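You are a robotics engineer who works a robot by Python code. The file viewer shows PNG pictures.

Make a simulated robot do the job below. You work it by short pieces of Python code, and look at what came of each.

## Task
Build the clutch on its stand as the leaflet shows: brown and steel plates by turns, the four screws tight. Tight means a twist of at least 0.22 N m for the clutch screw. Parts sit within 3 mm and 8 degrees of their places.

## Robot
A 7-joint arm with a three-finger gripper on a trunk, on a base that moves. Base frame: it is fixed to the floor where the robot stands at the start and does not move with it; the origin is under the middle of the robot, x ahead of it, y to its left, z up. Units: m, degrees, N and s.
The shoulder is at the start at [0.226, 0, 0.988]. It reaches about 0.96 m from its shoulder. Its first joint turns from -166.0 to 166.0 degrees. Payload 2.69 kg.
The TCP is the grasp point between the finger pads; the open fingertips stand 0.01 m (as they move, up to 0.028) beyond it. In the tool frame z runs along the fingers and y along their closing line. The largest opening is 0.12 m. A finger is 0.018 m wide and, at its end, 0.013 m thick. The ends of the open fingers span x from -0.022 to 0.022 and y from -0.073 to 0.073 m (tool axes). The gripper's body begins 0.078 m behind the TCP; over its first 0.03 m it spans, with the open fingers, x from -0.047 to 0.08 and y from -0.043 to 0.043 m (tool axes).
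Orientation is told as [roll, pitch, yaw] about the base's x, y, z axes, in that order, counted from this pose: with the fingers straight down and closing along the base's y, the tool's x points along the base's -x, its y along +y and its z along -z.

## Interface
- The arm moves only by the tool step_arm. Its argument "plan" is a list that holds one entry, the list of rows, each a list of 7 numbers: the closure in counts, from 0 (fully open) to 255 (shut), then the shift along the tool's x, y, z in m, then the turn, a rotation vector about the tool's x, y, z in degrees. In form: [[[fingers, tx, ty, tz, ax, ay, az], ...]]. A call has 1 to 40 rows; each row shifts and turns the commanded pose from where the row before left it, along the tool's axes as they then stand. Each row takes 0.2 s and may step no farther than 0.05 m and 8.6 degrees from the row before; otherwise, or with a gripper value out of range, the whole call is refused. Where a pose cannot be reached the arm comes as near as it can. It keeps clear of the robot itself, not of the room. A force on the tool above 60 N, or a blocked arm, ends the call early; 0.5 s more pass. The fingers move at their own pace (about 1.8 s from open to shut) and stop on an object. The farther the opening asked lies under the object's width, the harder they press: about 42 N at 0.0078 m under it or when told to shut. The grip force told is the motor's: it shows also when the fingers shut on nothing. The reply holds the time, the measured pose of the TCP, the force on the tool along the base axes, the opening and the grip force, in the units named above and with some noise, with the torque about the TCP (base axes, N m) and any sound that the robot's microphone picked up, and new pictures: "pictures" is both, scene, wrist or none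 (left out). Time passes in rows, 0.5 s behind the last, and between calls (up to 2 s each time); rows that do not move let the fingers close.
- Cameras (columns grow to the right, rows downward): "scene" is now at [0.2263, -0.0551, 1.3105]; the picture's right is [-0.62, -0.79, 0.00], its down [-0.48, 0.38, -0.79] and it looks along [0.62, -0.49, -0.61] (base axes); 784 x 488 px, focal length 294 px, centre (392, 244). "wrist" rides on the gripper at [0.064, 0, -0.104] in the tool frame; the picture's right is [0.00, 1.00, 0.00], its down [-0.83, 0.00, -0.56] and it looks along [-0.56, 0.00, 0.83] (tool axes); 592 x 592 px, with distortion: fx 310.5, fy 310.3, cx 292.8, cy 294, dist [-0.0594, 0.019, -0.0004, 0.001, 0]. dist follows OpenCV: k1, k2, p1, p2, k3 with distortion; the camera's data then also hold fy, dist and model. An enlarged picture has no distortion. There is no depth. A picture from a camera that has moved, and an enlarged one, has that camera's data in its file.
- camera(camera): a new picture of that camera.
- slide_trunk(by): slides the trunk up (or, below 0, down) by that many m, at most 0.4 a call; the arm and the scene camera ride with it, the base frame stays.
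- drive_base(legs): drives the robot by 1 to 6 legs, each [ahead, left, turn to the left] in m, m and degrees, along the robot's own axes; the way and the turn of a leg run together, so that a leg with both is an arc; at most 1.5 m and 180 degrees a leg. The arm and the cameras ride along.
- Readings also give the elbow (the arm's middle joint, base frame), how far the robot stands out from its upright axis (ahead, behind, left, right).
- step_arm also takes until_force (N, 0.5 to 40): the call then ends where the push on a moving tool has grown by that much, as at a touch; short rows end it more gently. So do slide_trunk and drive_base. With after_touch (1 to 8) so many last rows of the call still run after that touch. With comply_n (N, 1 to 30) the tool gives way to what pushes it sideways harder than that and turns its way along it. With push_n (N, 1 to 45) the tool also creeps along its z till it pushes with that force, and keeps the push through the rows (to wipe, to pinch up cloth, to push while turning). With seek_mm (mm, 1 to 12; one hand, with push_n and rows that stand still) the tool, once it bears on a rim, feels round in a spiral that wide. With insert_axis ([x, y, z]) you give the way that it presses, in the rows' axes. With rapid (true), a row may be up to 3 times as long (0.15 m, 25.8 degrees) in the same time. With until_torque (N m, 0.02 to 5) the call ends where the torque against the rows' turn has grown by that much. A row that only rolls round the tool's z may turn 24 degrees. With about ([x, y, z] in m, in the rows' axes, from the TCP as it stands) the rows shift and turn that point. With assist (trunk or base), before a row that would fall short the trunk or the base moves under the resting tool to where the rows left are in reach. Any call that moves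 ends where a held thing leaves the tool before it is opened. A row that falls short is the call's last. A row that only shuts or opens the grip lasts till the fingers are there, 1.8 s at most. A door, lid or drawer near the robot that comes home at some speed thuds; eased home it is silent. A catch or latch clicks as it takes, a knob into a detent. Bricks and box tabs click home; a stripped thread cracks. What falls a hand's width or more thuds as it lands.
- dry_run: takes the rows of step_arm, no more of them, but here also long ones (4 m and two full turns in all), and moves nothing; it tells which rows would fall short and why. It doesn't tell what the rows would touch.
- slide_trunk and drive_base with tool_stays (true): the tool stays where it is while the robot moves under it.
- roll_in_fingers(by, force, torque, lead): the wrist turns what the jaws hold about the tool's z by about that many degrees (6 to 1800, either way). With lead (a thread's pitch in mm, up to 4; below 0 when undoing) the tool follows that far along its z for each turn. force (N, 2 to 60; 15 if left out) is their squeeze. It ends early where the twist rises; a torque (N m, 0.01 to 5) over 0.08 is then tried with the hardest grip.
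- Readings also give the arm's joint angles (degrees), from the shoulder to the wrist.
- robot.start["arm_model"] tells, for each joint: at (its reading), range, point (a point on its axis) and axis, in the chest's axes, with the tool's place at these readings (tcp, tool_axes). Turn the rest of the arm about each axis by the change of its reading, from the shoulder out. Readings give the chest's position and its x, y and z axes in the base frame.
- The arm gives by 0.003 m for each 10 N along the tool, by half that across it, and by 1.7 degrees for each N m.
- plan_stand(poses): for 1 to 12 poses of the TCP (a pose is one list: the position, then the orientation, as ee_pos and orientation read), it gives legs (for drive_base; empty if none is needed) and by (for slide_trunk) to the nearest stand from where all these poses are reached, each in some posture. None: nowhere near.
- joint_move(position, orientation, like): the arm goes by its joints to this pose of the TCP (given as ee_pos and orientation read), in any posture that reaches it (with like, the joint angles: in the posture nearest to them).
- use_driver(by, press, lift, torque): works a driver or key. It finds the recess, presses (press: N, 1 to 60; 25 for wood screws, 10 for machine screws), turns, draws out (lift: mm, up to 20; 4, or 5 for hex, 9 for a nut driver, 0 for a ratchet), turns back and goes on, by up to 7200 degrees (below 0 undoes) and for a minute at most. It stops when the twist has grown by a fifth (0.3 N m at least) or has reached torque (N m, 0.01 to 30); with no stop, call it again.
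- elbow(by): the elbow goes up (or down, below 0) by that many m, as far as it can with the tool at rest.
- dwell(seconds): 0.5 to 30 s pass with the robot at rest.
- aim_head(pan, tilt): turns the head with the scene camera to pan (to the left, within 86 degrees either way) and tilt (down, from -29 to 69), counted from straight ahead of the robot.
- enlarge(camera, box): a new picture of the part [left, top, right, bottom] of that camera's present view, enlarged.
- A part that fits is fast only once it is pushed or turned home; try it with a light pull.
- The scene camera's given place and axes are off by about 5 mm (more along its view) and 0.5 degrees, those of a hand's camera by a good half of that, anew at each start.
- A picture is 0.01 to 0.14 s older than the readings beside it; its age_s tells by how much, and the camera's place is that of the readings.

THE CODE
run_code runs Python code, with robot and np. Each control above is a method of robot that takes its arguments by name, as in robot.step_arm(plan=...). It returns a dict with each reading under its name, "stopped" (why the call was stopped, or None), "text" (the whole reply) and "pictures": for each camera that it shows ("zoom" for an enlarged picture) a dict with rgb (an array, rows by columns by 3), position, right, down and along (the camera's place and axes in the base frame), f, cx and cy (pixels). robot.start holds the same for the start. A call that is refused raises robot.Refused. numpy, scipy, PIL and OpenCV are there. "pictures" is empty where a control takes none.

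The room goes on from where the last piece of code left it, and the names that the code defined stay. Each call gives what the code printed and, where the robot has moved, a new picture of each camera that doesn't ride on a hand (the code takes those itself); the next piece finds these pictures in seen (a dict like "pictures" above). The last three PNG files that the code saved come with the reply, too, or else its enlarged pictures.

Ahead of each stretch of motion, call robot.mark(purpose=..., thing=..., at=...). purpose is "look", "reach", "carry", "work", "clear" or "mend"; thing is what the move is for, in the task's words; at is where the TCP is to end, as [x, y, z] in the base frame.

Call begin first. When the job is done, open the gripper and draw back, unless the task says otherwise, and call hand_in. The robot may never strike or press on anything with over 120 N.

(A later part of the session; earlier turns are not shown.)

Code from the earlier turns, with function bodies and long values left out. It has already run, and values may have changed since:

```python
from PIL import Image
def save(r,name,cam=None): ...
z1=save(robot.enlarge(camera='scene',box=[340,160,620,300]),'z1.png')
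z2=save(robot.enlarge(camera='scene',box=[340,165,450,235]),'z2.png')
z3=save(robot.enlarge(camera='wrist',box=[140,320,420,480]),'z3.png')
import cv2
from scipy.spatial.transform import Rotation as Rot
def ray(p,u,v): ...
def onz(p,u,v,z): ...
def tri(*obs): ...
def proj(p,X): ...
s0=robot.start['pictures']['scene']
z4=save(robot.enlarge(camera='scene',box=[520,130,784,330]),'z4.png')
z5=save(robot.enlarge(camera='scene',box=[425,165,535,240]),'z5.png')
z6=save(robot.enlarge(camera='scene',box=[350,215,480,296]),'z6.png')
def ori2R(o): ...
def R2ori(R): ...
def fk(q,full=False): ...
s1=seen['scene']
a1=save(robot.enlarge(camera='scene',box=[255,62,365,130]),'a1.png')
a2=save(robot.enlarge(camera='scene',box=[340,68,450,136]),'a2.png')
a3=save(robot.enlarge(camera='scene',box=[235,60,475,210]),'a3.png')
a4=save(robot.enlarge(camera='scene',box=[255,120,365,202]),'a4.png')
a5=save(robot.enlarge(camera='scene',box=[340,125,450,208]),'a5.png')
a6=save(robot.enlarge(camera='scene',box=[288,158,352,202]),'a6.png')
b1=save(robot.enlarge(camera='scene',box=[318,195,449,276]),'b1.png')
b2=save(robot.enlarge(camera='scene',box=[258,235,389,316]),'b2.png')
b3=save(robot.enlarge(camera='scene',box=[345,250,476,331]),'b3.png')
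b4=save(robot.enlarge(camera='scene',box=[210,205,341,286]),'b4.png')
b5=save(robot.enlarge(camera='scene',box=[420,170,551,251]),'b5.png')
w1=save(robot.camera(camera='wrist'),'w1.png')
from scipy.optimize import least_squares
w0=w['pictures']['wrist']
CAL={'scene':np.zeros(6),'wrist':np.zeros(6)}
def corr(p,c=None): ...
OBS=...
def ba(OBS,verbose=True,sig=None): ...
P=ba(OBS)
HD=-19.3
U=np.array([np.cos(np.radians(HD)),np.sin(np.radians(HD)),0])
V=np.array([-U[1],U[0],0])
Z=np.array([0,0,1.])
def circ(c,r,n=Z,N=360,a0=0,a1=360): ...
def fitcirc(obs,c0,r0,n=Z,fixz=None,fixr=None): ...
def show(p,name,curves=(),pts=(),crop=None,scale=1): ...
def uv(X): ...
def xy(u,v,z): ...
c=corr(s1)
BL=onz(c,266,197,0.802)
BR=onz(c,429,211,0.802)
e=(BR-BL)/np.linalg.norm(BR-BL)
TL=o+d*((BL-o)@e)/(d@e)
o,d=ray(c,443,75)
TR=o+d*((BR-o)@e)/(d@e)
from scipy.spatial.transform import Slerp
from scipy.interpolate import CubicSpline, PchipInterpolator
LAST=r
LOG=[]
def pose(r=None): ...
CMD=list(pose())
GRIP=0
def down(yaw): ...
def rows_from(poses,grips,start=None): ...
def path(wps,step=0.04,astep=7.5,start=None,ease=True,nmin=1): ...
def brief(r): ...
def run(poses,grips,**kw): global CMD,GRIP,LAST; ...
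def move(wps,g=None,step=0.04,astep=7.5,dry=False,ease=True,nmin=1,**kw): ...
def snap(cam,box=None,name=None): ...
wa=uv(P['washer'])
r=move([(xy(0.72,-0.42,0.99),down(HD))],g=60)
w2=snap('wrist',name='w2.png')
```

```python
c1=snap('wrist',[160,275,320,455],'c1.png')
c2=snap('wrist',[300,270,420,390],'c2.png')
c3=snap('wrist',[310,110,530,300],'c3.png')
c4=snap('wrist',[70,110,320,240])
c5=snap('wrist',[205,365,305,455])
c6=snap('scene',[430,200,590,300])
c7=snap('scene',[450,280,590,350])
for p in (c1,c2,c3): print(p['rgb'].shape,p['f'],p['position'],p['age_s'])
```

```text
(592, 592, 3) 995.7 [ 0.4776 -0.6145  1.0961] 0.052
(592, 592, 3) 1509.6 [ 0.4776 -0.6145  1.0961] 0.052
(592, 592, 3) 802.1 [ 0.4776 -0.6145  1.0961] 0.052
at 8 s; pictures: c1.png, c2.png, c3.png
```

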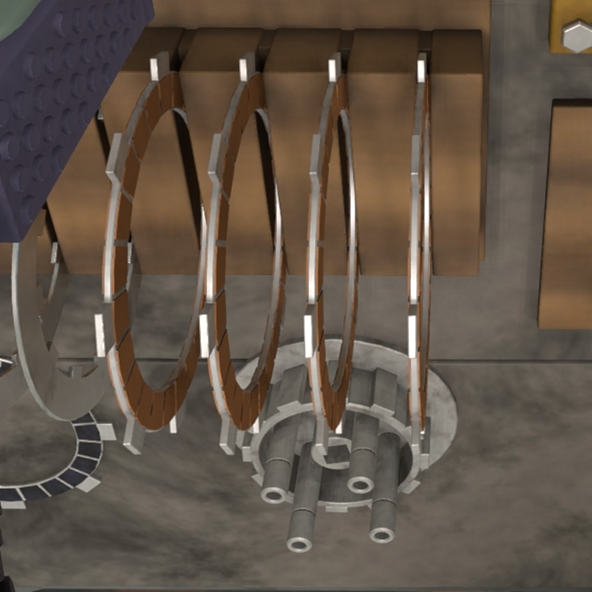

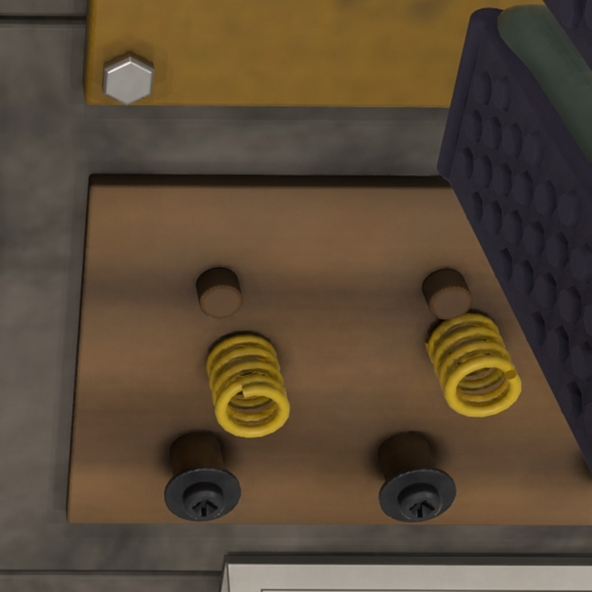

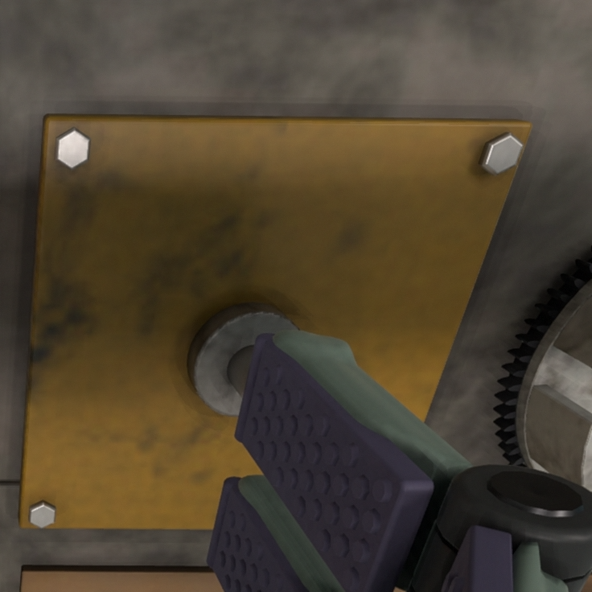

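```python
for n,p in (('c4',c4),('c5',c5),('c6',c6)): Image.fromarray(p['rgb']).save(n+'.png')
```

```text
at 8 s; pictures: c4.png, c5.png, c6.png
```

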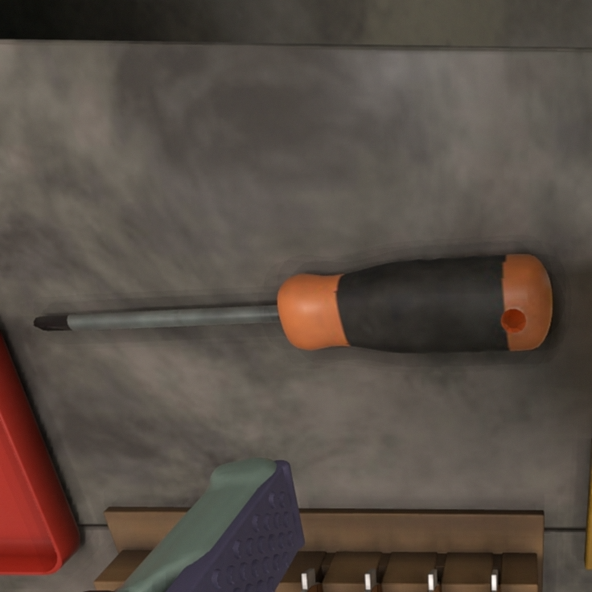

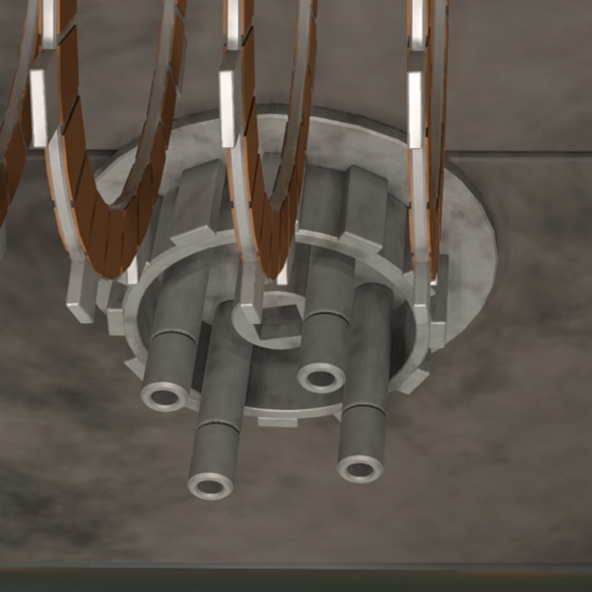

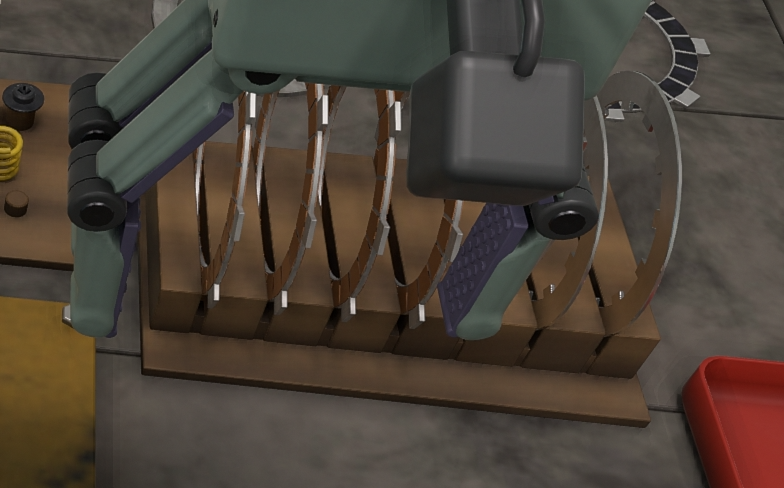

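```python
for p in (w0,z3,w1,w2,c1,c2,c5): print(p['position'],p['right'],p['along'])
def camintool(p,T):
    A=np.stack([p['right'],p['down'],p['along']],1)
    return T[1].T@(p['position']-T[0]),Rot.from_matrix(T[1].T@A).as_euler('xyz',degrees=True)
print(camintool(w0,pose(robot.start)));print(camintool(w2,pose(LAST)),camintool(w2,CMD))
rr=robot.camera(camera='wrist');print(rr.keys(),rr['text'])
def fkbase(r):
    p,R=fk(r['joint angles']);C=np.array(r['chest axes']).T
    return np.array(r['chest position'])+C@p,C@R
p_,R_=fkbase(LAST);print(uv(p_),R2ori(R_),camintool(w2,(p_,R_)))
OBS['boltNL'].append((c3,502,153));OBS['boltFR']+= [(c2,128,80),(c3,41,516)]
OBS['peg4'].append((c2,221,301));OBS['peg3'].append((c2,450,302))
OBS['scr4'].append((c2,204,506));OBS['scr3'].append((c2,422,505))
OBS['post1'].append((c5,360,468));OBS['post2'].append((c5,210,486));OBS['post3'].append((c5,321,378))
OBS['post4']=[(z5,257,129),(c5,164,397)]
OBS['boltNR']=[(z1,398,330),(z3,99,191),(c3,73,147)]
P=ba(OBS)
```

```text
[ 0.1986 -0.4284  1.1476] [-0.0053  1.     -0.0003] [ 0.5546  0.0027 -0.8321]
[ 0.1986 -0.4284  1.1476] [-0.0053  1.     -0.0003] [ 0.5546  0.0027 -0.8321]
[ 0.1559 -0.8547  1.1482] [0.2877 0.9577 0.0001] [ 0.5317 -0.1596 -0.8318]
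[ 0.4776 -0.6145  1.0961] [0.3248 0.9457 0.0054] [ 0.5246 -0.1754 -0.8331]
[ 0.4776 -0.6145  1.0961] [0.3248 0.9457 0.0054] [ 0.5246 -0.1754 -0.8331]
[ 0.4776 -0.6145  1.0961] [0.3248 0.9457 0.0054] [ 0.5246 -0.1754 -0.8331]
[ 0.4776 -0.6145  1.0961] [0.3248 0.9457 0.0054] [ 0.5246 -0.1754 -0.8331]
(array([ 0.0645, -0.0006, -0.1038]), array([-33.5842,   0.0832,  89.6956]))
(array([ 0.0652, -0.0018, -0.1057]), array([-33.6789,  -0.0914,  89.753 ])) (array([ 0.0661, -0.0021, -0.1061]), array([-33.5806,   0.309 ,  89.6536]))
dict_keys(['stopped', 'text', 'taken', 'pictures']) taken
[ 0.7175 -0.419   0.9907] [  0.4068   0.0513 -19.2756] (array([ 0.0638, -0.0024, -0.1054]), array([-33.6296,  -0.0981,  89.6777]))
scene [ 0.6915  5.485  -8.8822] [ 0.0504  0.2168 -0.026 ]
wrist [ 0.9348 -2.8668 -4.5659] [-0.2015 -0.0148 -0.128 ]
boltNL [ 0.5697 -0.4577  0.8157] [[0.5, -0.5], [-0.8, -0.2], [-0.1, -0.7], [-0.1, 0.0]]
boltFL [ 0.7005 -0.5037  0.8164] [[0.2, 0.1], [-0.2, -0.3], [-0.1, -0.1]]
boltFR [ 0.6549 -0.6348  0.8158] [[0.2, 0.9], [0.4, -0.3], [-0.4, -0.1], [-0.3, 0.7], [0.9, -0.7]]
shaft [ 0.6136 -0.5465  0.8675] [[-1.1, -1.2], [-0.5, 1.1], [-1.2, -0.1]]
bush [ 0.8523 -0.4376  0.8292] [[-0.3, -0.6], [0.1, 0.5]]
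washer [ 0.7983 -0.4193  0.8186] [[-0.1, -0.0], [-0.0, 0.2], [-0.2, 0.1]]
bhole [ 0.6726 -0.3848  0.8163] [[0.0, 1.1], [0.2, 0.1], [-0.1, 1.1]]
scr1 [ 0.8331 -0.4905  0.831 ] [[-0.2, -0.3], [0.1, 0.2]]
scr2 [ 0.8155 -0.5436  0.8303] [[-0.4, -0.6], [0.1, 0.4]]
scr3 [ 0.7959 -0.5963  0.8303] [[-0.2, 0.3], [0.2, 1.6], [0.1, 0.7]]
scr4 [ 0.7776 -0.6496  0.8304] [[-0.5, 0.2], [0.8, 0.6], [0.3, 0.3]]
peg1 [ 0.7789 -0.4711  0.8161] [[-0.0, -0.0], [0.0, 0.0]]
peg2 [ 0.7601 -0.524   0.8166] [[0.4, 0.5], [-0.1, -0.5]]
peg3 [ 0.742  -0.5771  0.8164] [[-0.5, -1.0], [-0.1, -1.1], [-0.2, -0.9]]
peg4 [ 0.7231 -0.6301  0.8167] [[-0.8, -0.9], [0.2, -0.9], [-0.1, -0.8]]
post1 [ 0.8476 -0.7792  0.8547] [[-0.2, -0.0], [0.5, -0.1], [0.2, -0.1]]
post2 [ 0.8419 -0.8156  0.8554] [[0.1, 0.4], [0.2, -0.1], [0.1, 0.1]]
post3 [ 0.811  -0.7742  0.8548] [[-0.1, -0.1], [0.2, -0.3], [0.1, -0.2]]
ppknob [ 0.7975 -0.2606  0.8219] [[0.5, -0.1], [0.8, 0.0]]
post4 [ 0.8052 -0.8105  0.8553] [[-0.1, -0.3], [-0.0, -0.1]]
boltNR [ 0.5231 -0.5882  0.8164] [[0.7, 1.2], [0.1, 0.7], [-0.0, 0.1]]
at 8 s; pictures: none, as the robot has not moved
```

```python
print(LAST['text'])
r=robot.dwell(seconds=0.5);print(r['text']);LAST=r
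w2b=snap('wrist')
print(w2b['position'],w2b['right'],w2b['along'])
print(camintool(w2b,pose(r)),camintool(w2b,fkbase(r)),uv(pose(r)[0]),uv(fkbase(r)[0]))
print(seen['scene']['position'],s1['position'],c6['position'])
```

```text
clock: 7.8
ee_pos: [0.5398, -0.6335, 0.9903]
orientation: [0.4, 0.1, -19.2]
wrist_force: [0.4, 0.2, -0.8]
wrist_torque: [-0.02, -0.02, -0.01]
opening: 0.092
gripper_force: 0.0
joint angles: [-48.9, 107.9, 54.6, 127.5, 53.2, 104.9, 93.1]
elbow: [0.6067, -0.2973, 1.1189]
joints allow a turn about the tool's z of: [80.0, -270.0]
trunk travel left (down, up): [-0.565, 0.048]
robot x, y, heading: [0.0904, -0.3859, -16.9]
stands out: [0.562, 0.306, 0.306, 0.306]
chest position: [0.2106, -0.4209, 0.9854]
chest axes: [[0.9564, -0.292, 0.0001], [0.292, 0.9564, 0.0], [-0.0001, 0.0, 1.0]]
head pan, tilt: [5.0, 48.0]
clock: 8.3
ee_pos: [0.5397, -0.6336, 0.9898]
orientation: [0.4, 0.1, -19.2]
wrist_force: [-0.1, 0.5, 0.2]
mean force: [-0.17, -0.28, -0.13]
wrist_torque: [0.0, -0.01, -0.01]
opening: 0.092
gripper_force: 0.0
joint angles: [-48.9, 107.9, 54.7, 127.5, 53.2, 104.8, 93.0]
elbow: [0.6067, -0.2973, 1.1189]
trunk travel left (down, up): [-0.565, 0.048]
robot x, y, heading: [0.0904, -0.3859, -16.9]
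stands out: [0.562, 0.306, 0.306, 0.306]
chest position: [0.2106, -0.4209, 0.9854]
chest axes: [[0.9564, -0.292, 0.0], [0.292, 0.9564, 0.0], [0.0, 0.0, 1.0]]
head pan, tilt: [5.0, 48.0]
[ 0.4776 -0.6146  1.0956] [0.3245 0.9458 0.0058] [ 0.5248 -0.175  -0.833 ]
(array([ 0.0651, -0.0017, -0.1057]), array([-33.6857,  -0.0689,  89.7377])) (array([ 0.064 , -0.0021, -0.1053]), array([-33.7112,  -0.0346,  89.7927])) [ 0.7188 -0.4196  0.9898] [ 0.7176 -0.4192  0.9902]
[ 0.319  -0.4477  1.2935] [ 0.3191 -0.4477  1.2949] [ 0.319  -0.4477  1.2935]
at 8 s; pictures: scene
```

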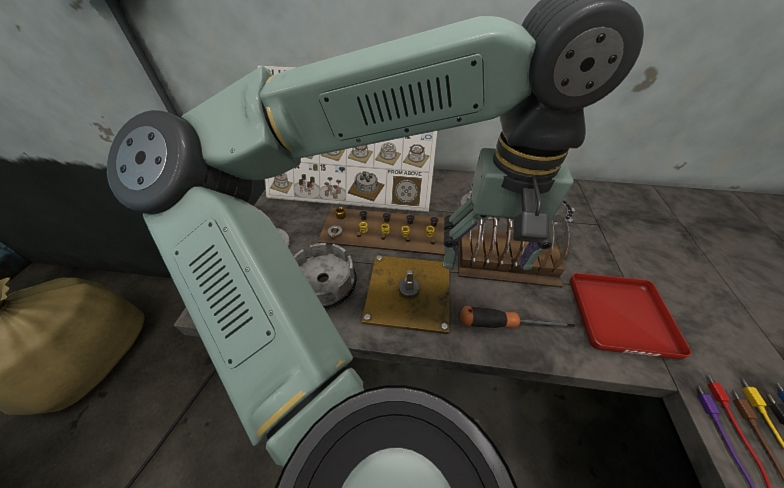

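```python
def cnt(o): return int(round(np.clip(255*(1-o/0.1204),0,255)))
for p in (w2,c1,c2,c3,c4,c5): p['read']=pose(LAST)
w0['read']=z3['read']=pose(robot.start)
_snap=snap
def snap(cam,box=None,name=None):
    p=_snap(cam,box,name);p['read']=pose(LAST);p['open']=LAST['opening'];return p
wa=uv(P['washer'])
r=move([(xy(0.85,-0.18,0.945),down(HD)),(xy(wa[0],wa[1],0.88),down(HD))],g=cnt(0.052))
w3=snap('wrist',name='w3.png')
print(camintool(w3,pose(r)),camintool(w3,fkbase(r)),uv(pose(r)[0]),uv(fkbase(r)[0]))
```

```text
t 11.1 uvz [ 0.8897 -0.1296  0.8794] ori [0.1, 0.3, -19.2] F [0.9, -0.6, -0.1] T [0.01, -0.01, -0.04] open 0.0517 gf 0.0 q [-73.0, 101.0, 80.2, 101.6, 77.1, 97.5, 151.9] stopped None
  > joints allow a turn about the tool's z of: [20.0, -170.0]
  err mm [-2.2  2.3 -0.6] deg [0.19 0.25 0.1 ]
(array([ 0.0637, -0.0013, -0.1058]), array([-33.7042,   0.0157,  89.7347])) (array([ 0.0648, -0.0025, -0.1049]), array([-33.6966,   0.0238,  89.6967])) [ 0.8897 -0.1296  0.8794] [ 0.8909 -0.1284  0.8803]
at 11 s; pictures: scene, w3.png
```

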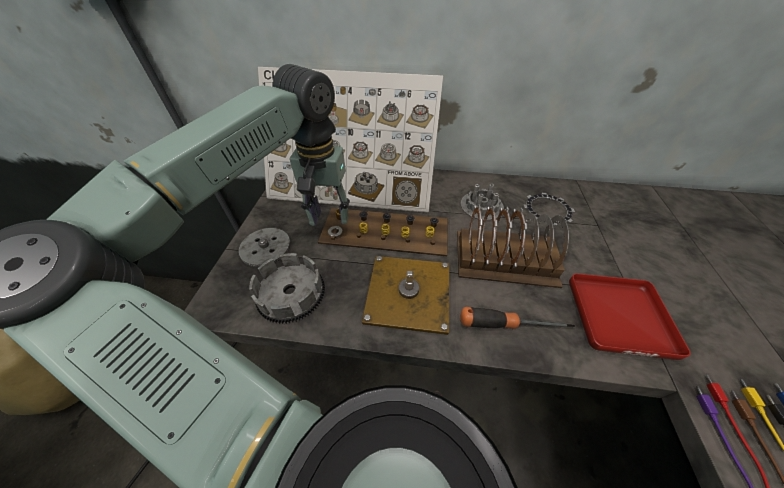

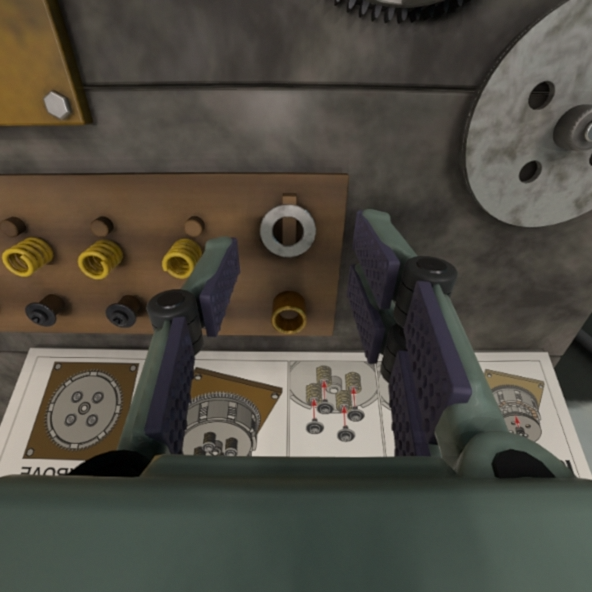

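```python
print(r['text'])
s2=seen['scene'];s2['cam']='scene'
d1=snap('scene',[222,247,353,328],'d1.png')
d2=snap('scene',[450,175,590,295],'d2.png')
d3=snap('scene',[450,175,520,225]);d4=snap('scene',[450,200,581,291]);d5=snap('scene',[345,250,476,335]);d6=snap('scene',[290,180,421,261]);d7=snap('scene',[450,280,590,350])
print('basket hole now',uv(onz(corr(s2),289,289,0.816)),'before',uv(P['bhole']))
df=np.abs(s2['rgb'].astype(int)-s1['rgb'].astype(int)).max(2)
Image.fromarray(np.clip(df*3,0,255).astype(np.uint8)[150:380,200:720]).resize((1040,460)).save('df.png')
```

```text
clock: 11.1
ee_pos: [0.7969, -0.4164, 0.8794]
orientation: [0.1, 0.3, -19.2]
wrist_force: [0.9, -0.6, -0.1]
wrist_torque: [0.01, -0.01, -0.04]
opening: 0.0517
gripper_force: 0.0
joint angles: [-73.0, 101.0, 80.2, 101.6, 77.1, 97.5, 151.9]
elbow: [0.5304, -0.1803, 1.0638]
joints allow a turn about the tool's z of: [20.0, -170.0]
trunk travel left (down, up): [-0.565, 0.048]
robot x, y, heading: [0.0904, -0.3859, -16.9]
stands out: [0.737, 0.306, 0.396, 0.306]
chest position: [0.2114, -0.4213, 0.9882]
chest axes: [[0.9564, -0.292, -0.0001], [0.292, 0.9564, 0.0], [0.0001, 0.0, 1.0]]
head pan, tilt: [5.0, 48.0]
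basket hole now [ 0.7287 -0.0823  0.816 ] before [ 0.762  -0.1409  0.8163]
at 11 s; pictures: d1.png, d2.png, df.png
```

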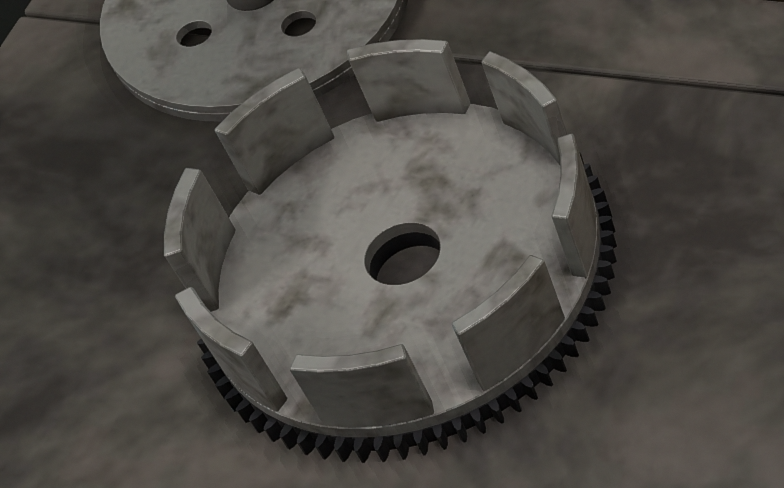

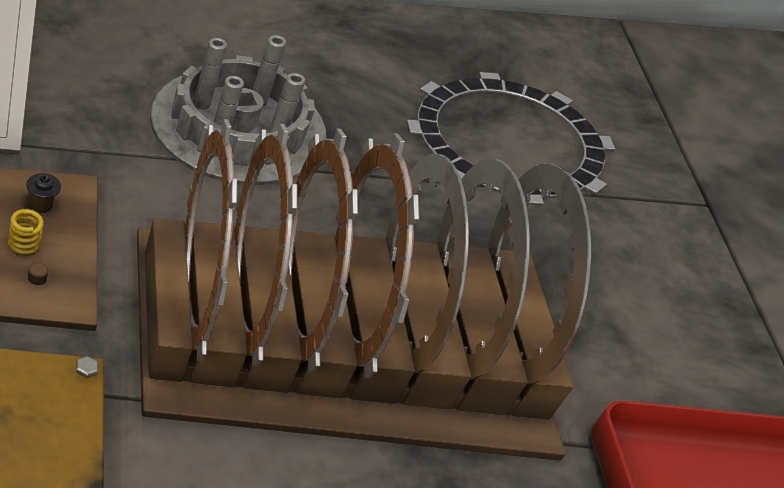

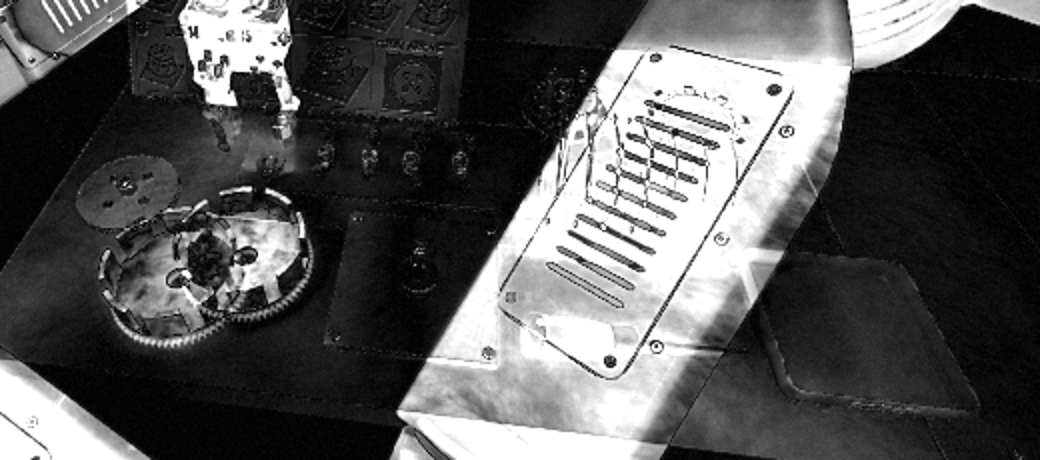

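```python
e1=snap('wrist',[195,170,395,370],'e1.png')
e2=snap('wrist',[0,180,200,380],'e2.png')
e3=snap('wrist',[10,55,110,155])
e4=snap('wrist',[442,40,592,200])
Image.fromarray(d6['rgb']).save('d6.png')
```

```text
at 11 s; pictures: e1.png, e2.png, d6.png
```

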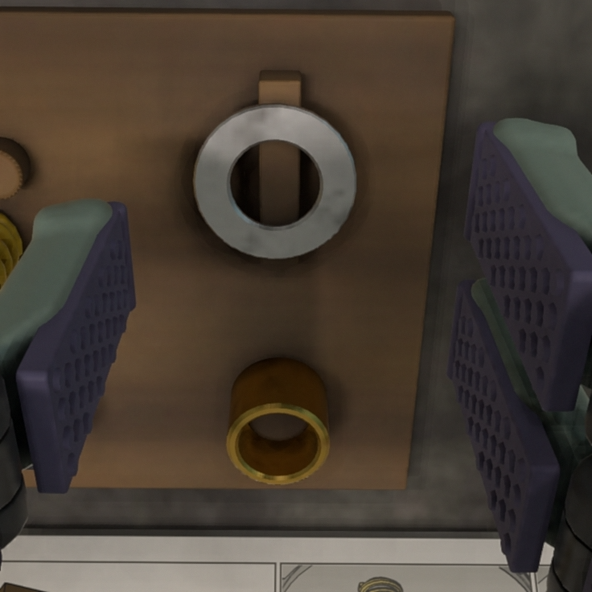

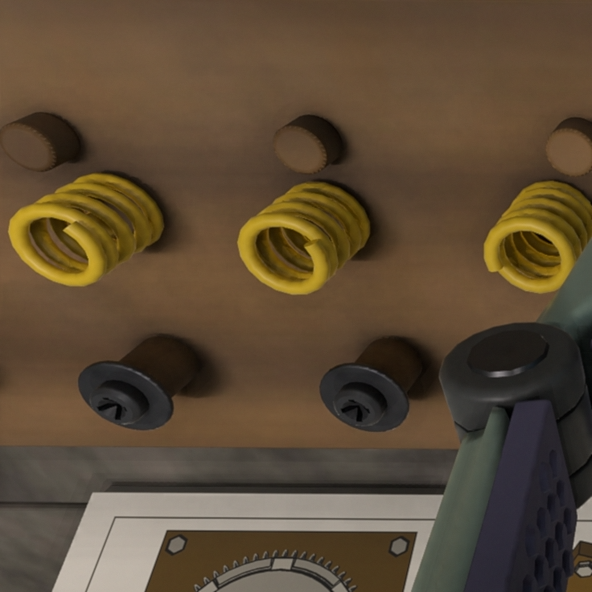

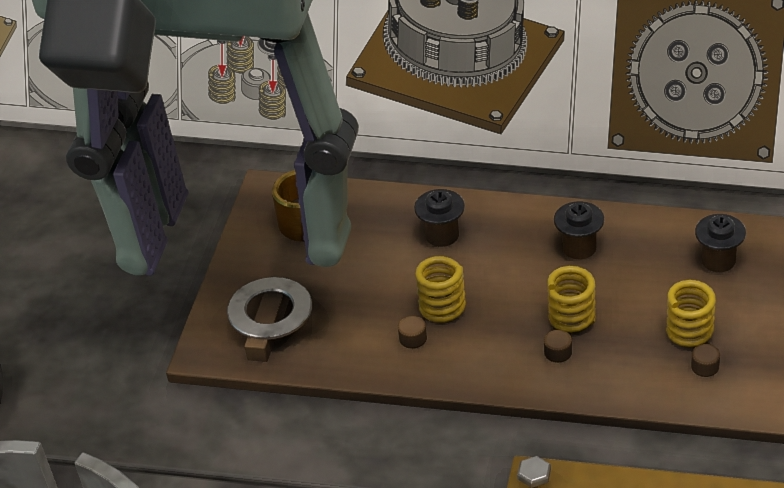

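```python
OBS['washer'].append((e1,275,182));OBS['bush'].append((e1,278,444))
OBS['peg3'].append((e2,28,146));OBS['peg2'].append((e2,300,149));OBS['peg1'].append((e2,573,151))
OBS['scr3'].append((e2,111,409));OBS['scr2'].append((e2,355,411))
SHOT={}
for i,grp in enumerate([(s0,z1,z2,z4,z5,z6),(s1,a1,a2,a3,a4,a5,a6,b1,b2,b3,b4,b5),(w0,z3),(w1,),(w2,c1,c2,c3,c4,c5),(c6,c7),(w3,e1,e2,e3,e4),(s2,d1,d2,d3,d4,d5,d6,d7)]):
    for p in grp: p['shot']=i
NSHOT=[8]
def corr(p,c=None,sh=None):
    c=CAL[p['cam']] if c is None else c
    if sh is None: sh=SHOT.get(p.get('shot'),np.zeros(6))
    c=c+sh
    A=np.stack([p['right'],p['down'],p['along']],1).astype(float)
    u_,_,vt=np.linalg.svd(A);A=u_@vt
    q=dict(p)
    q['position']=np.array(p['position'])+A@c[:3]
    q['right'],q['down'],q['along']=(A@Rot.from_rotvec(c[3:]).as_matrix()).T
    return q
def ba(OBS,verbose=True):
    names=list(OBS);shots=sorted({o[0]['shot'] for n in names for o in OBS[n]});ns=len(shots)
    X0=np.array([tri(*[(corr(o[0]),o[1],o[2]) for o in OBS[n]])[0] for n in names])
    pics={id(o[0]):o[0] for n in names for o in OBS[n]}
    def res(x):
        cs={'scene':x[:6],'wrist':x[6:12]};S=x[12:12+6*ns].reshape(-1,6);X=x[12+6*ns:].reshape(-1,3)
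        r=[x[:3]/np.array([.003,.003,.005]),x[3:6]/np.radians(.4),x[6:9]/np.array([.002,.002,.003]),x[9:12]/np.radians(.25),(S[:,:3]/0.0007).ravel(),(S[:,3:]/np.radians(0.07)).ravel()]
        cc={k:corr(p,cs[p['cam']],S[shots.index(p['shot'])]) for k,p in pics.items()}
        for n,Xi in zip(names,X):
            for o in OBS[n]:
                p=o[0];s=max(0.8,p['f']*0.0006)
                r.append((proj(cc[id(p)],Xi)[0]-np.array(o[1:3]))/s)
        return np.concatenate(r)
    x0=np.concatenate([CAL['scene'],CAL['wrist'],*[SHOT.get(k,np.zeros(6)) for k in shots],X0.ravel()])
    s=least_squares(res,x0,x_scale=0.001,loss='soft_l1',f_scale=2)
    CAL['scene']=s.x[:6];CAL['wrist']=s.x[6:12]
    for i,k in enumerate(shots): SHOT[k]=s.x[12+6*i:18+6*i]
    P=dict(zip(names,s.x[12+6*ns:].reshape(-1,3)))
    if verbose:
        for k in CAL: print(k,CAL[k][:3]*1000,np.degrees(CAL[k][3:]))
        for k in shots: print('shot',k,np.round(SHOT[k][:3]*1000,2),np.round(np.degrees(SHOT[k][3:]),2))
        for n in names: print(n,uv(P[n]),[np.round(proj(corr(o[0]),P[n])[0]-np.array(o[1:3]),1).tolist() for o in OBS[n]])
    return P
P=ba(OBS)
for p in (w0,w2,w3): print(camintool(corr(p),p['read']))
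def toolcam(p,pos=(0.064,0,-0.104),eul=(-33.7,0,90)):
    q=dict(p);q['position']=np.array(pos);q['right'],q['down'],q['along']=Rot.from_euler('xyz',eul,degrees=True).as_matrix().T;return q
def ony(q,u_,v_,y):
    o,d=ray(q,u_,v_);return o+d*(y-o[1])/d[1]
q=toolcam(e1)
for a in [(124,205),(135,308),(50,375),(68,490)]: print('thumb',ony(q,*a,-0.02585))
for a in [(481,127),(467,238),(460,285),(450,370),(570,275),(549,408),(540,465),(515,570)]: print('two',ony(q,*a,0.02585))
```

```text
scene [ 0.1309  2.3179 -3.9475] [-0.105   0.2807 -0.0168]
wrist [ 0.1023 -0.5486 -0.9696] [-0.1697  0.0447 -0.0264]
shot 0 [-0.12 -0.07  0.06] [ 0.01 -0.03 -0.01]
shot 1 [ 0.12  0.19 -0.13] [-0.01  0.04  0.01]
shot 2 [-0.58  0.29 -0.3 ] [-0.03 -0.04  0.  ]
shot 4 [ 0.58 -0.58 -0.14] [ 0.01  0.03 -0.02]
shot 6 [0.01 0.18 0.39] [-0.    0.01  0.01]
boltNL [ 0.692  -0.244   0.8154] [[0.2, -0.5], [-0.4, -0.0], [-0.1, -0.7], [0.0, 0.1]]
boltFL [ 0.83   -0.2443  0.8159] [[0.3, 0.1], [-0.2, -0.4], [0.1, -0.4]]
boltFR [ 0.83   -0.3825  0.8154] [[0.3, 0.9], [0.5, -0.1], [-0.1, -0.1], [-0.2, 0.7], [1.0, -0.7]]
shaft [ 0.7624 -0.3131  0.867 ] [[-1.3, -1.2], [-0.1, 1.3], [-0.9, 0.1]]
bush [ 0.951  -0.1324  0.8281] [[0.1, -0.2], [-0.2, 0.5], [-0.0, 0.1]]
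washer [ 0.8937 -0.133   0.8183] [[0.7, -0.1], [-0.5, 0.1], [-0.0, -0.3], [0.0, 0.1]]
bhole [ 0.7648 -0.1417  0.816 ] [[0.1, 0.9], [0.1, -0.1], [-0.1, 0.9]]
scr1 [ 0.9506 -0.1884  0.8299] [[-0.0, -0.0], [0.0, 0.0]]
scr2 [ 0.951  -0.2441  0.8295] [[0.1, -0.5], [-0.0, 0.4], [0.0, 0.0]]
scr3 [ 0.9506 -0.2999  0.8294] [[-0.6, -0.0], [-0.1, 0.8], [-0.2, 1.4], [0.0, -0.6]]
scr4 [ 0.9504 -0.3561  0.8296] [[-0.4, 0.2], [0.7, 0.5], [0.2, 0.2]]
peg1 [ 0.8934 -0.1879  0.8151] [[-0.1, 0.3], [-0.0, -0.2], [-0.1, 0.0]]
peg2 [ 0.893  -0.244   0.8157] [[0.4, 0.5], [0.1, -0.9], [0.1, -0.1]]
peg3 [ 0.8928 -0.2997  0.8158] [[-0.2, -0.8], [-0.3, -0.7], [0.0, -1.8], [-0.1, 0.5]]
peg4 [ 0.8927 -0.3557  0.816 ] [[-0.7, -0.9], [0.2, -0.9], [-0.1, -0.8]]
post1 [ 1.0587 -0.455   0.8536] [[-0.1, 0.0], [0.2, -0.0], [0.1, -0.0]]
post2 [ 1.0653 -0.491   0.8541] [[0.1, 0.5], [-0.1, 0.1], [-0.1, 0.2]]
post3 [ 1.0227 -0.4623  0.8537] [[0.0, -0.0], [-0.0, -0.1], [-0.0, -0.0]]
ppknob [0.8396 0.0145 0.8231] [[0.3, -0.0], [0.5, 0.0]]
post4 [ 1.0291 -0.4983  0.8542] [[-0.0, -0.0], [-0.0, -0.0]]
boltNR [ 0.6911 -0.3821  0.816 ] [[0.5, 1.2], [0.2, 0.9], [-0.1, 0.1]]
(array([ 0.0654, -0.0011, -0.1047]), array([-33.7807,   0.0748,  89.6728]))
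(array([ 0.0667, -0.001 , -0.1065]), array([-33.8346,  -0.0532,  89.6731]))
(array([ 0.0643, -0.0011, -0.106 ]), array([-33.8741,   0.0545,  89.6936]))
thumb [ 0.0067 -0.0259  0.0276]
thumb [-0.0117 -0.0259  0.0274]
thumb [ 0.0091 -0.0259 -0.0232]
thumb [-0.0065 -0.0259 -0.0241]
two [0.0231 0.0259 0.0159]
two [0.0064 0.0259 0.0164]
two [-0.0019  0.0258  0.0174]
two [-0.0175  0.0259  0.0174]
two [ 0.0247  0.0259 -0.0297]
two [ 0.0105  0.0259 -0.0311]
two [ 0.0037  0.0259 -0.0317]
two [-0.013   0.0259 -0.0304]
at 11 s; pictures: none, as the robot has not moved
```

```python
HE=[np.array([0.0655,-0.0011,-0.1057]),np.array([-33.83,0.03,89.68])]
def toolcam(p):
    q=dict(p);q['position']=HE[0].copy();q['right'],q['down'],q['along']=Rot.from_euler('xyz',HE[1],degrees=True).as_matrix().T;return q
q=toolcam(e1)
for a in [(124,205),(135,308),(50,375),(68,490)]: print('thumb',ony(q,*a,-0.02585))
for a in [(481,127),(467,238),(460,285),(450,370),(570,275),(549,408),(540,465),(515,570)]: print('two',ony(q,*a,0.02585))
T,R=pose()
print('washer in tool',R.T@(P['washer']-T), onz(q,275,182,T[2]-P['washer'][2]))
# fingers projected into the scene picture
pts=[T+R@np.array(a) for a in [(0.009,-0.02585,0.022),(0.022,0.02585,0.022),(-0.022,0.02585,0.022),(0.004,0.02585,0.022),(0.022,0.02585,-0.027)]]
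_=show(d6,'o.png',pts=pts,crop=[40,60,400,320],scale=2)
Image.fromarray(e3['rgb']).save('e3.png')
```

```text
thumb [ 0.0094 -0.0259  0.0221]
thumb [-0.0088 -0.0258  0.0224]
thumb [ 0.0119 -0.0259 -0.0274]
thumb [-0.0034 -0.0259 -0.028 ]
two [0.0232 0.0258 0.0178]
two [0.0062 0.0259 0.0178]
two [-0.0022  0.0259  0.0186]
two [-0.0179  0.0258  0.0181]
two [ 0.0249  0.0259 -0.0292]
two [ 0.0104  0.0259 -0.0308]
two [ 0.0035  0.0259 -0.0316]
two [-0.0134  0.0259 -0.0305]
washer in tool [-0.0043 -0.0035  0.0611] [-0.0028 -0.0035  0.0611]
at 11 s; pictures: o.png, e3.png
```

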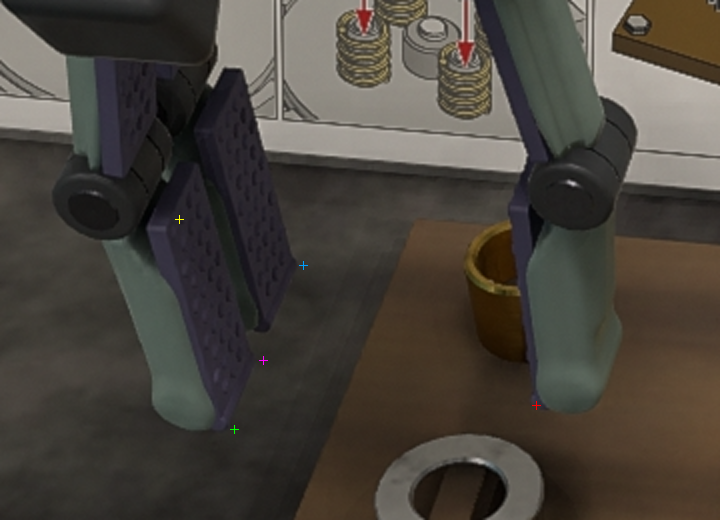

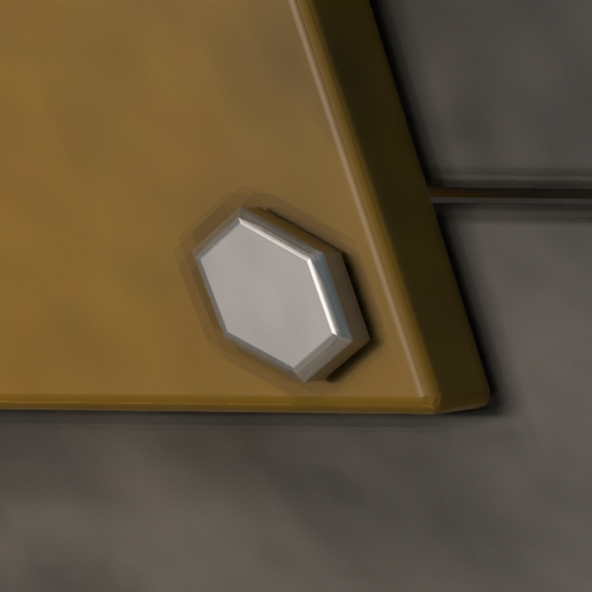

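```python
HE=[np.array([0.065,-0.0015,-0.1055]),np.array([-33.83,0.03,89.68])]
OBS['boltFL'].append((e3,272,292))
def wcam(p):
    """wrist picture with pose = tool reading * hand-eye"""
    T,R=p['read'];q=toolcam(p)
    q['position']=T+R@q['position']
    for k in ('right','down','along'): q[k]=R@q[k]
    return q
def sync():
    global CMD
    CMD=list(pose(LAST))
def hold(g,n=1,**kw):
    return run([tuple(CMD)]*n,[g]*n,**kw)
def seq(*segs,**kw):
    """segs: (wps,g,step[,astep]) or ('grip',g,n); all in one call, planned from the measured pose"""
    sync();st=list(CMD);poses=[];grips=[];gcur=GRIP
    dry=kw.pop('dry',False)
    for s_ in segs:
        if isinstance(s_[0],str):
            gcur=s_[1];n=s_[2] if len(s_)>2 else 1
            poses+=[tuple(st)]*n;grips+=[gcur]*n
        else:
            wps,g,step=s_[:3];astep=s_[3] if len(s_)>3 else 7.5
            ps,fr=path(wps,step,astep,start=st)
            if g is None: g=gcur
            gs=[g(x) if callable(g) else g for x in fr]
            poses+=ps;grips+=gs;st=list(ps[-1]);gcur=gs[-1]
    if dry:
        r=robot.dry_run(plan=[rows_from(poses,grips)]);print(len(poses),r['text']);return r
    if len(poses)>40: raise ValueError('rows %d'%len(poses))
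    return run(poses,grips,**kw)
Wp=onz(wcam(e1),275,182,0.8183);print(uv(Wp))
g=Wp.copy();g[2]=0.837
robot.mark(purpose='reach',thing='washer',at=list(g))
r=seq(([(g+0.02*Z,down(HD)),(g,down(HD))],cnt(0.044),0.015),('grip',cnt(0.026),2))
f1=snap('wrist',[205,190,385,370],'f1.png')
f2=snap('scene',[290,180,421,261],'f2.png')
```

```text
[ 0.8926 -0.1334  0.8183]
t 13.6 uvz [ 0.8945 -0.1349  0.8382] ori [0.2, -0.1, -19.2] F [-0.3, -0.1, 0.0] T [-0.02, 0.02, -0.04] open 0.0313 gf 23.5 q [-72.7, 98.0, 83.8, 103.7, 81.0, 94.0, 150.5] stopped None
  > mean force: [-0.18, 0.11, -0.13]
  > joints allow a turn about the tool's z of: [20.0, -250.0]
  err mm [ 1.8 -1.5  1.2] deg [ 0.16 -0.16  0.1 ]
at 14 s; pictures: scene, f1.png, f2.png
```

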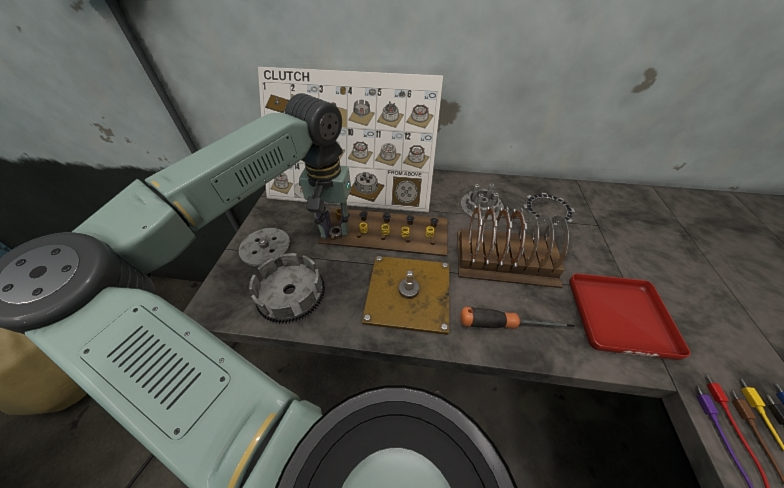

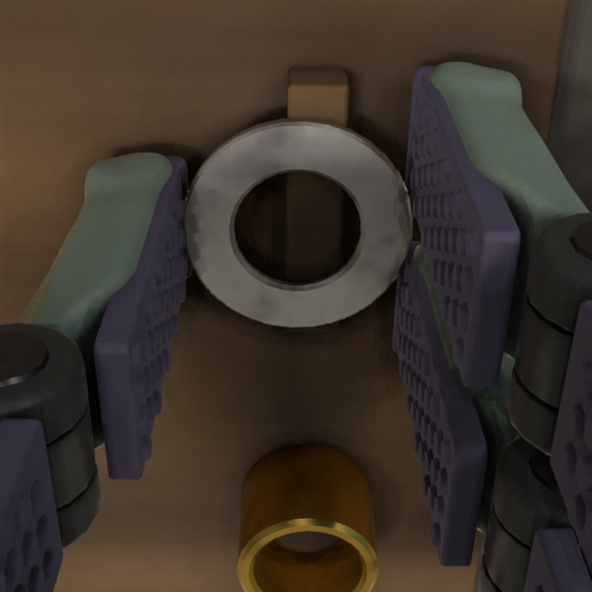

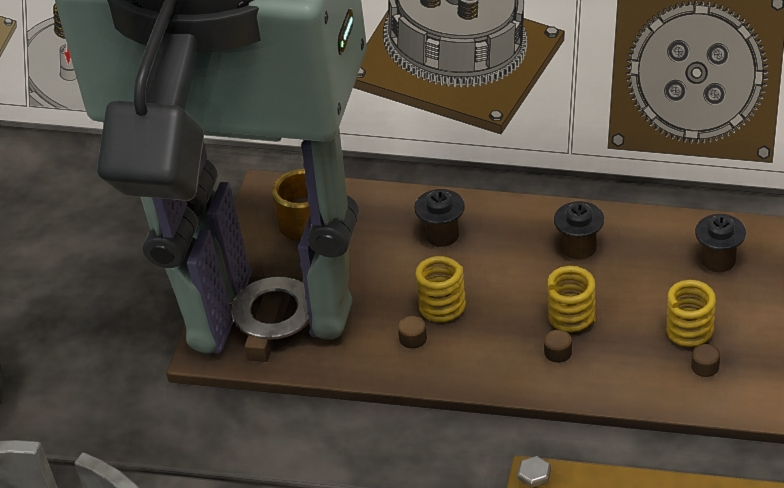

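```python
def fitc(q,pts,c0,r0,n=Z,fixr=None,fixz=None):
    n=np.array(n,float)
    def res(x):
        out=[]
        for u_,v_ in pts:
            o,d=ray(q,u_,v_);X=o+d*((x[:3]-o)@n)/(d@n);out.append((np.linalg.norm(X-x[:3])-x[3])*1000)
        if fixr is not None: out.append((x[3]-fixr)*1e5)
        if fixz is not None: out.append((x[2]-fixz)*1e5)
        return out
    s=least_squares(res,[*c0,r0],x_scale=.001);return s.x,round(float(np.sqrt(np.mean(s.fun**2))),2)
from scipy.ndimage import map_coordinates,gaussian_filter
def edgepts(p,q,c,r,n=Z,w=5,a0=0,a1=360,N=90,sign=0,thr=3,chan=None):
    """edge points along the normals of a projected circle"""
    im=p['rgb'].astype(float);im=im.mean(2) if chan is None else im@np.array(chan)
    im=gaussian_filter(im,0.8)
    A=proj(q,circ(c,r,n,N,a0,a1));B=proj(q,circ(c,r*1.01,n,N,a0,a1))
    tg=np.gradient(A,axis=0);nn=np.stack([tg[:,1],-tg[:,0]],1);nn/=np.linalg.norm(nn,axis=1)[:,None]
    nn*=np.sign(((B-A)*nn).sum(1))[:,None]
    t=np.arange(-w,w+.01,0.25);out=[]
    for a,m in zip(A,nn):
        S=a+np.outer(t,m)
        if S.min()<1 or S[:,0].max()>im.shape[1]-2 or S[:,1].max()>im.shape[0]-2: continue
        g_=np.gradient(map_coordinates(im,[S[:,1],S[:,0]],order=1),0.25)
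        g_=np.abs(g_) if sign==0 else g_*sign
        k=g_.argmax()
        if g_[k]>thr and 0<k<len(t)-1: out.append(S[k])
    return np.array(out)
def fite(p,q,c,r,n=Z,fixr=None,fixz=None,ws=(8,4,2.5),arcs=((0,360),),**kw):
    n=np.array(n,float);x=np.array([*c,r],float)
    for w_ in ws:
        pts=np.concatenate([e for e in [edgepts(p,q,x[:3],x[3],n,w_,a,b,N=max(8,int(abs(b-a)/4)),**kw) for a,b in arcs] if len(e)])
        rs=[ray(q,*a) for a in pts];o=rs[0][0];D=np.array([a[1] for a in rs])
        def res(x):
            X=o+D*(((x[:3]-o)@n)/(D@n))[:,None]
            out=(np.linalg.norm(X-x[:3],axis=1)-x[3])*1000
            ex=[]
            if fixr is not None: ex.append((x[3]-fixr)*1e6)
            if fixz is not None: ex.append((x[2]-fixz)*1e6)
            return np.concatenate([out,ex])
        def res2(y): return res(full(y))[:len(D)]
        idx=[0,1]+([] if fixz is not None else [2])+([] if fixr is not None else [3])
        if fixr is not None: x[3]=fixr
        if fixz is not None: x[2]=fixz
        def full(y):
            x2=x.copy();x2[idx]=y;return x2
        s=least_squares(res2,x[idx],x_scale=.001,loss='cauchy',f_scale=0.15);x=full(s.x)
    return x,round(float(np.median(np.abs(s.fun))),3),len(pts)
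def showq(p,q,name,curves=(),pts=(),crop=None,scale=1):
    im=p['rgb'].copy()
    if crop is None: crop=[0,0,im.shape[1],im.shape[0]]
    im=np.ascontiguousarray(cv2.resize(im[crop[1]:crop[3],crop[0]:crop[2]],None,fx=scale,fy=scale,interpolation=cv2.INTER_CUBIC))
    T=lambda a:((a-np.array(crop[:2])+0.5)*scale-0.5)
    cols=[(255,0,0),(0,255,0),(0,160,255),(255,0,255),(255,255,0),(0,255,255)]
    for i,c in enumerate(curves):
        a=T(proj(q,c));cv2.polylines(im,[np.round(a*16).astype(np.int32)],False,cols[i%6],1,cv2.LINE_AA,4)
    for i,X in enumerate(pts):
        a=T(proj(q,X))[0];cv2.drawMarker(im,(int(round(a[0])),int(round(a[1]))),cols[i%6],cv2.MARKER_CROSS,9,1)
    if name: Image.fromarray(im).save(name)
    return im
xa=fite(e1,wcam(e1),Wp,0.0156,fixz=0.8183,sign=-1);print('washer before',xa,uv(xa[0][:3]))
c0=onz(wcam(f1),298,224,0.8183)
xb=fite(f1,wcam(f1),c0,0.0156,fixz=0.8183,sign=-1);print('washer now',xb,uv(xb[0][:3]))
T,R=pose();print('in tool',R.T@(xb[0][:3]-T))
print('bush',uv(onz(wcam(e1),278,444,0.828)),uv(onz(wcam(f1),308,564,0.828)))
print('bar corner',uv(onz(wcam(e1),261,80,0.816)),uv(onz(wcam(f1),290,85,0.816)))
print('scene washer',uv(onz(corr(d6),270,308,0.8183)),uv(onz(corr(f2),273,306,0.8183)))
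print(camintool(f1,pose()),uv(fkbase(LAST)[0]))
```

```text
washer before (array([ 0.7989, -0.4212,  0.8183,  0.0159]), 0.051, 82) [ 0.8932 -0.1335  0.8183]
washer now (array([ 0.7999, -0.4229,  0.8183,  0.016 ]), 0.068, 84) [ 0.8948 -0.1347  0.8183]
in tool [-0.0003  0.0001  0.0199]
bush [ 0.9498 -0.1327  0.828 ] [ 0.9502 -0.1325  0.828 ]
bar corner [ 0.8736 -0.136   0.816 ] [ 0.8748 -0.136   0.816 ]
scene washer [ 0.8932 -0.1328  0.8183] [ 0.8945 -0.1337  0.8183]
(array([ 0.0646, -0.0007, -0.104 ]), array([-33.7781,   0.0243,  89.8305])) [ 0.8948 -0.1341  0.838 ]
at 14 s; pictures: none, as the robot has not moved
```

```python
TC=[CMD[0]+xy(0.0022,-0.0023,0.0006),Rot.from_rotvec([-0.19,-0.25,-0.1],degrees=True).as_matrix()@CMD[1]]
def seq(*segs,**kw):
    """plans from the commanded pose CMD; all in one call"""
    st=list(CMD);poses=[];grips=[];gcur=GRIP
    dry=kw.pop('dry',False)
    for s_ in segs:
        if isinstance(s_[0],str):
            gcur=s_[1] if s_[1] is not None else gcur;n=s_[2] if len(s_)>2 else 1
            poses+=[tuple(st)]*n;grips+=[gcur]*n
        else:
            wps,g,step=s_[:3];astep=s_[3] if len(s_)>3 else 7.5
            ps,fr=path(wps,step,astep,start=st)
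            if g is None: g=gcur
            gs=[g(x) if callable(g) else g for x in fr]
            poses+=ps;grips+=gs;st=list(ps[-1]);gcur=gs[-1]
    if dry:
        r=robot.dry_run(plan=[rows_from(poses,grips)]);print(len(poses),r['text']);return r
    if len(poses)>40: raise ValueError('rows %d'%len(poses))
    return run(poses,grips,**kw)
# best guess of the true commanded pose
CMD=[pose()[0].copy(),pose()[1].copy()]
ST=xy(0.7610,-0.3132,0)
D0=down(HD)
robot.mark(purpose='carry',thing='washer',at=list(ST+0.851*Z))
p0=CMD[0]
r=seq(([(p0+0.03*Z,D0),(xy(0.85,-0.19,0.903),D0),(ST+0.898*Z,D0)],None,0.035))
g1=snap('wrist',name='g1.png')
g2=snap('wrist',[225,140,365,290],'g2.png')
g3=snap('scene',[345,240,476,330],'g3.png')
```

```text
t 16.2 uvz [ 0.7593 -0.3139  0.8984] ori [-0.1, 0.1, -19.2] F [-0.2, 0.2, -1.3] T [0.02, 0.01, -0.03] open 0.0313 gf 24.1 q [-71.1, 107.8, 70.2, 132.7, 63.6, 91.6, 117.1] stopped None
  > joints allow a turn about the tool's z of: [60.0, -50.0]
  err mm [-1.7 -0.7  0.4] deg [-0.06  0.13  0.1 ]
at 16 s; pictures: scene, g1.png, g2.png, g3.png
```

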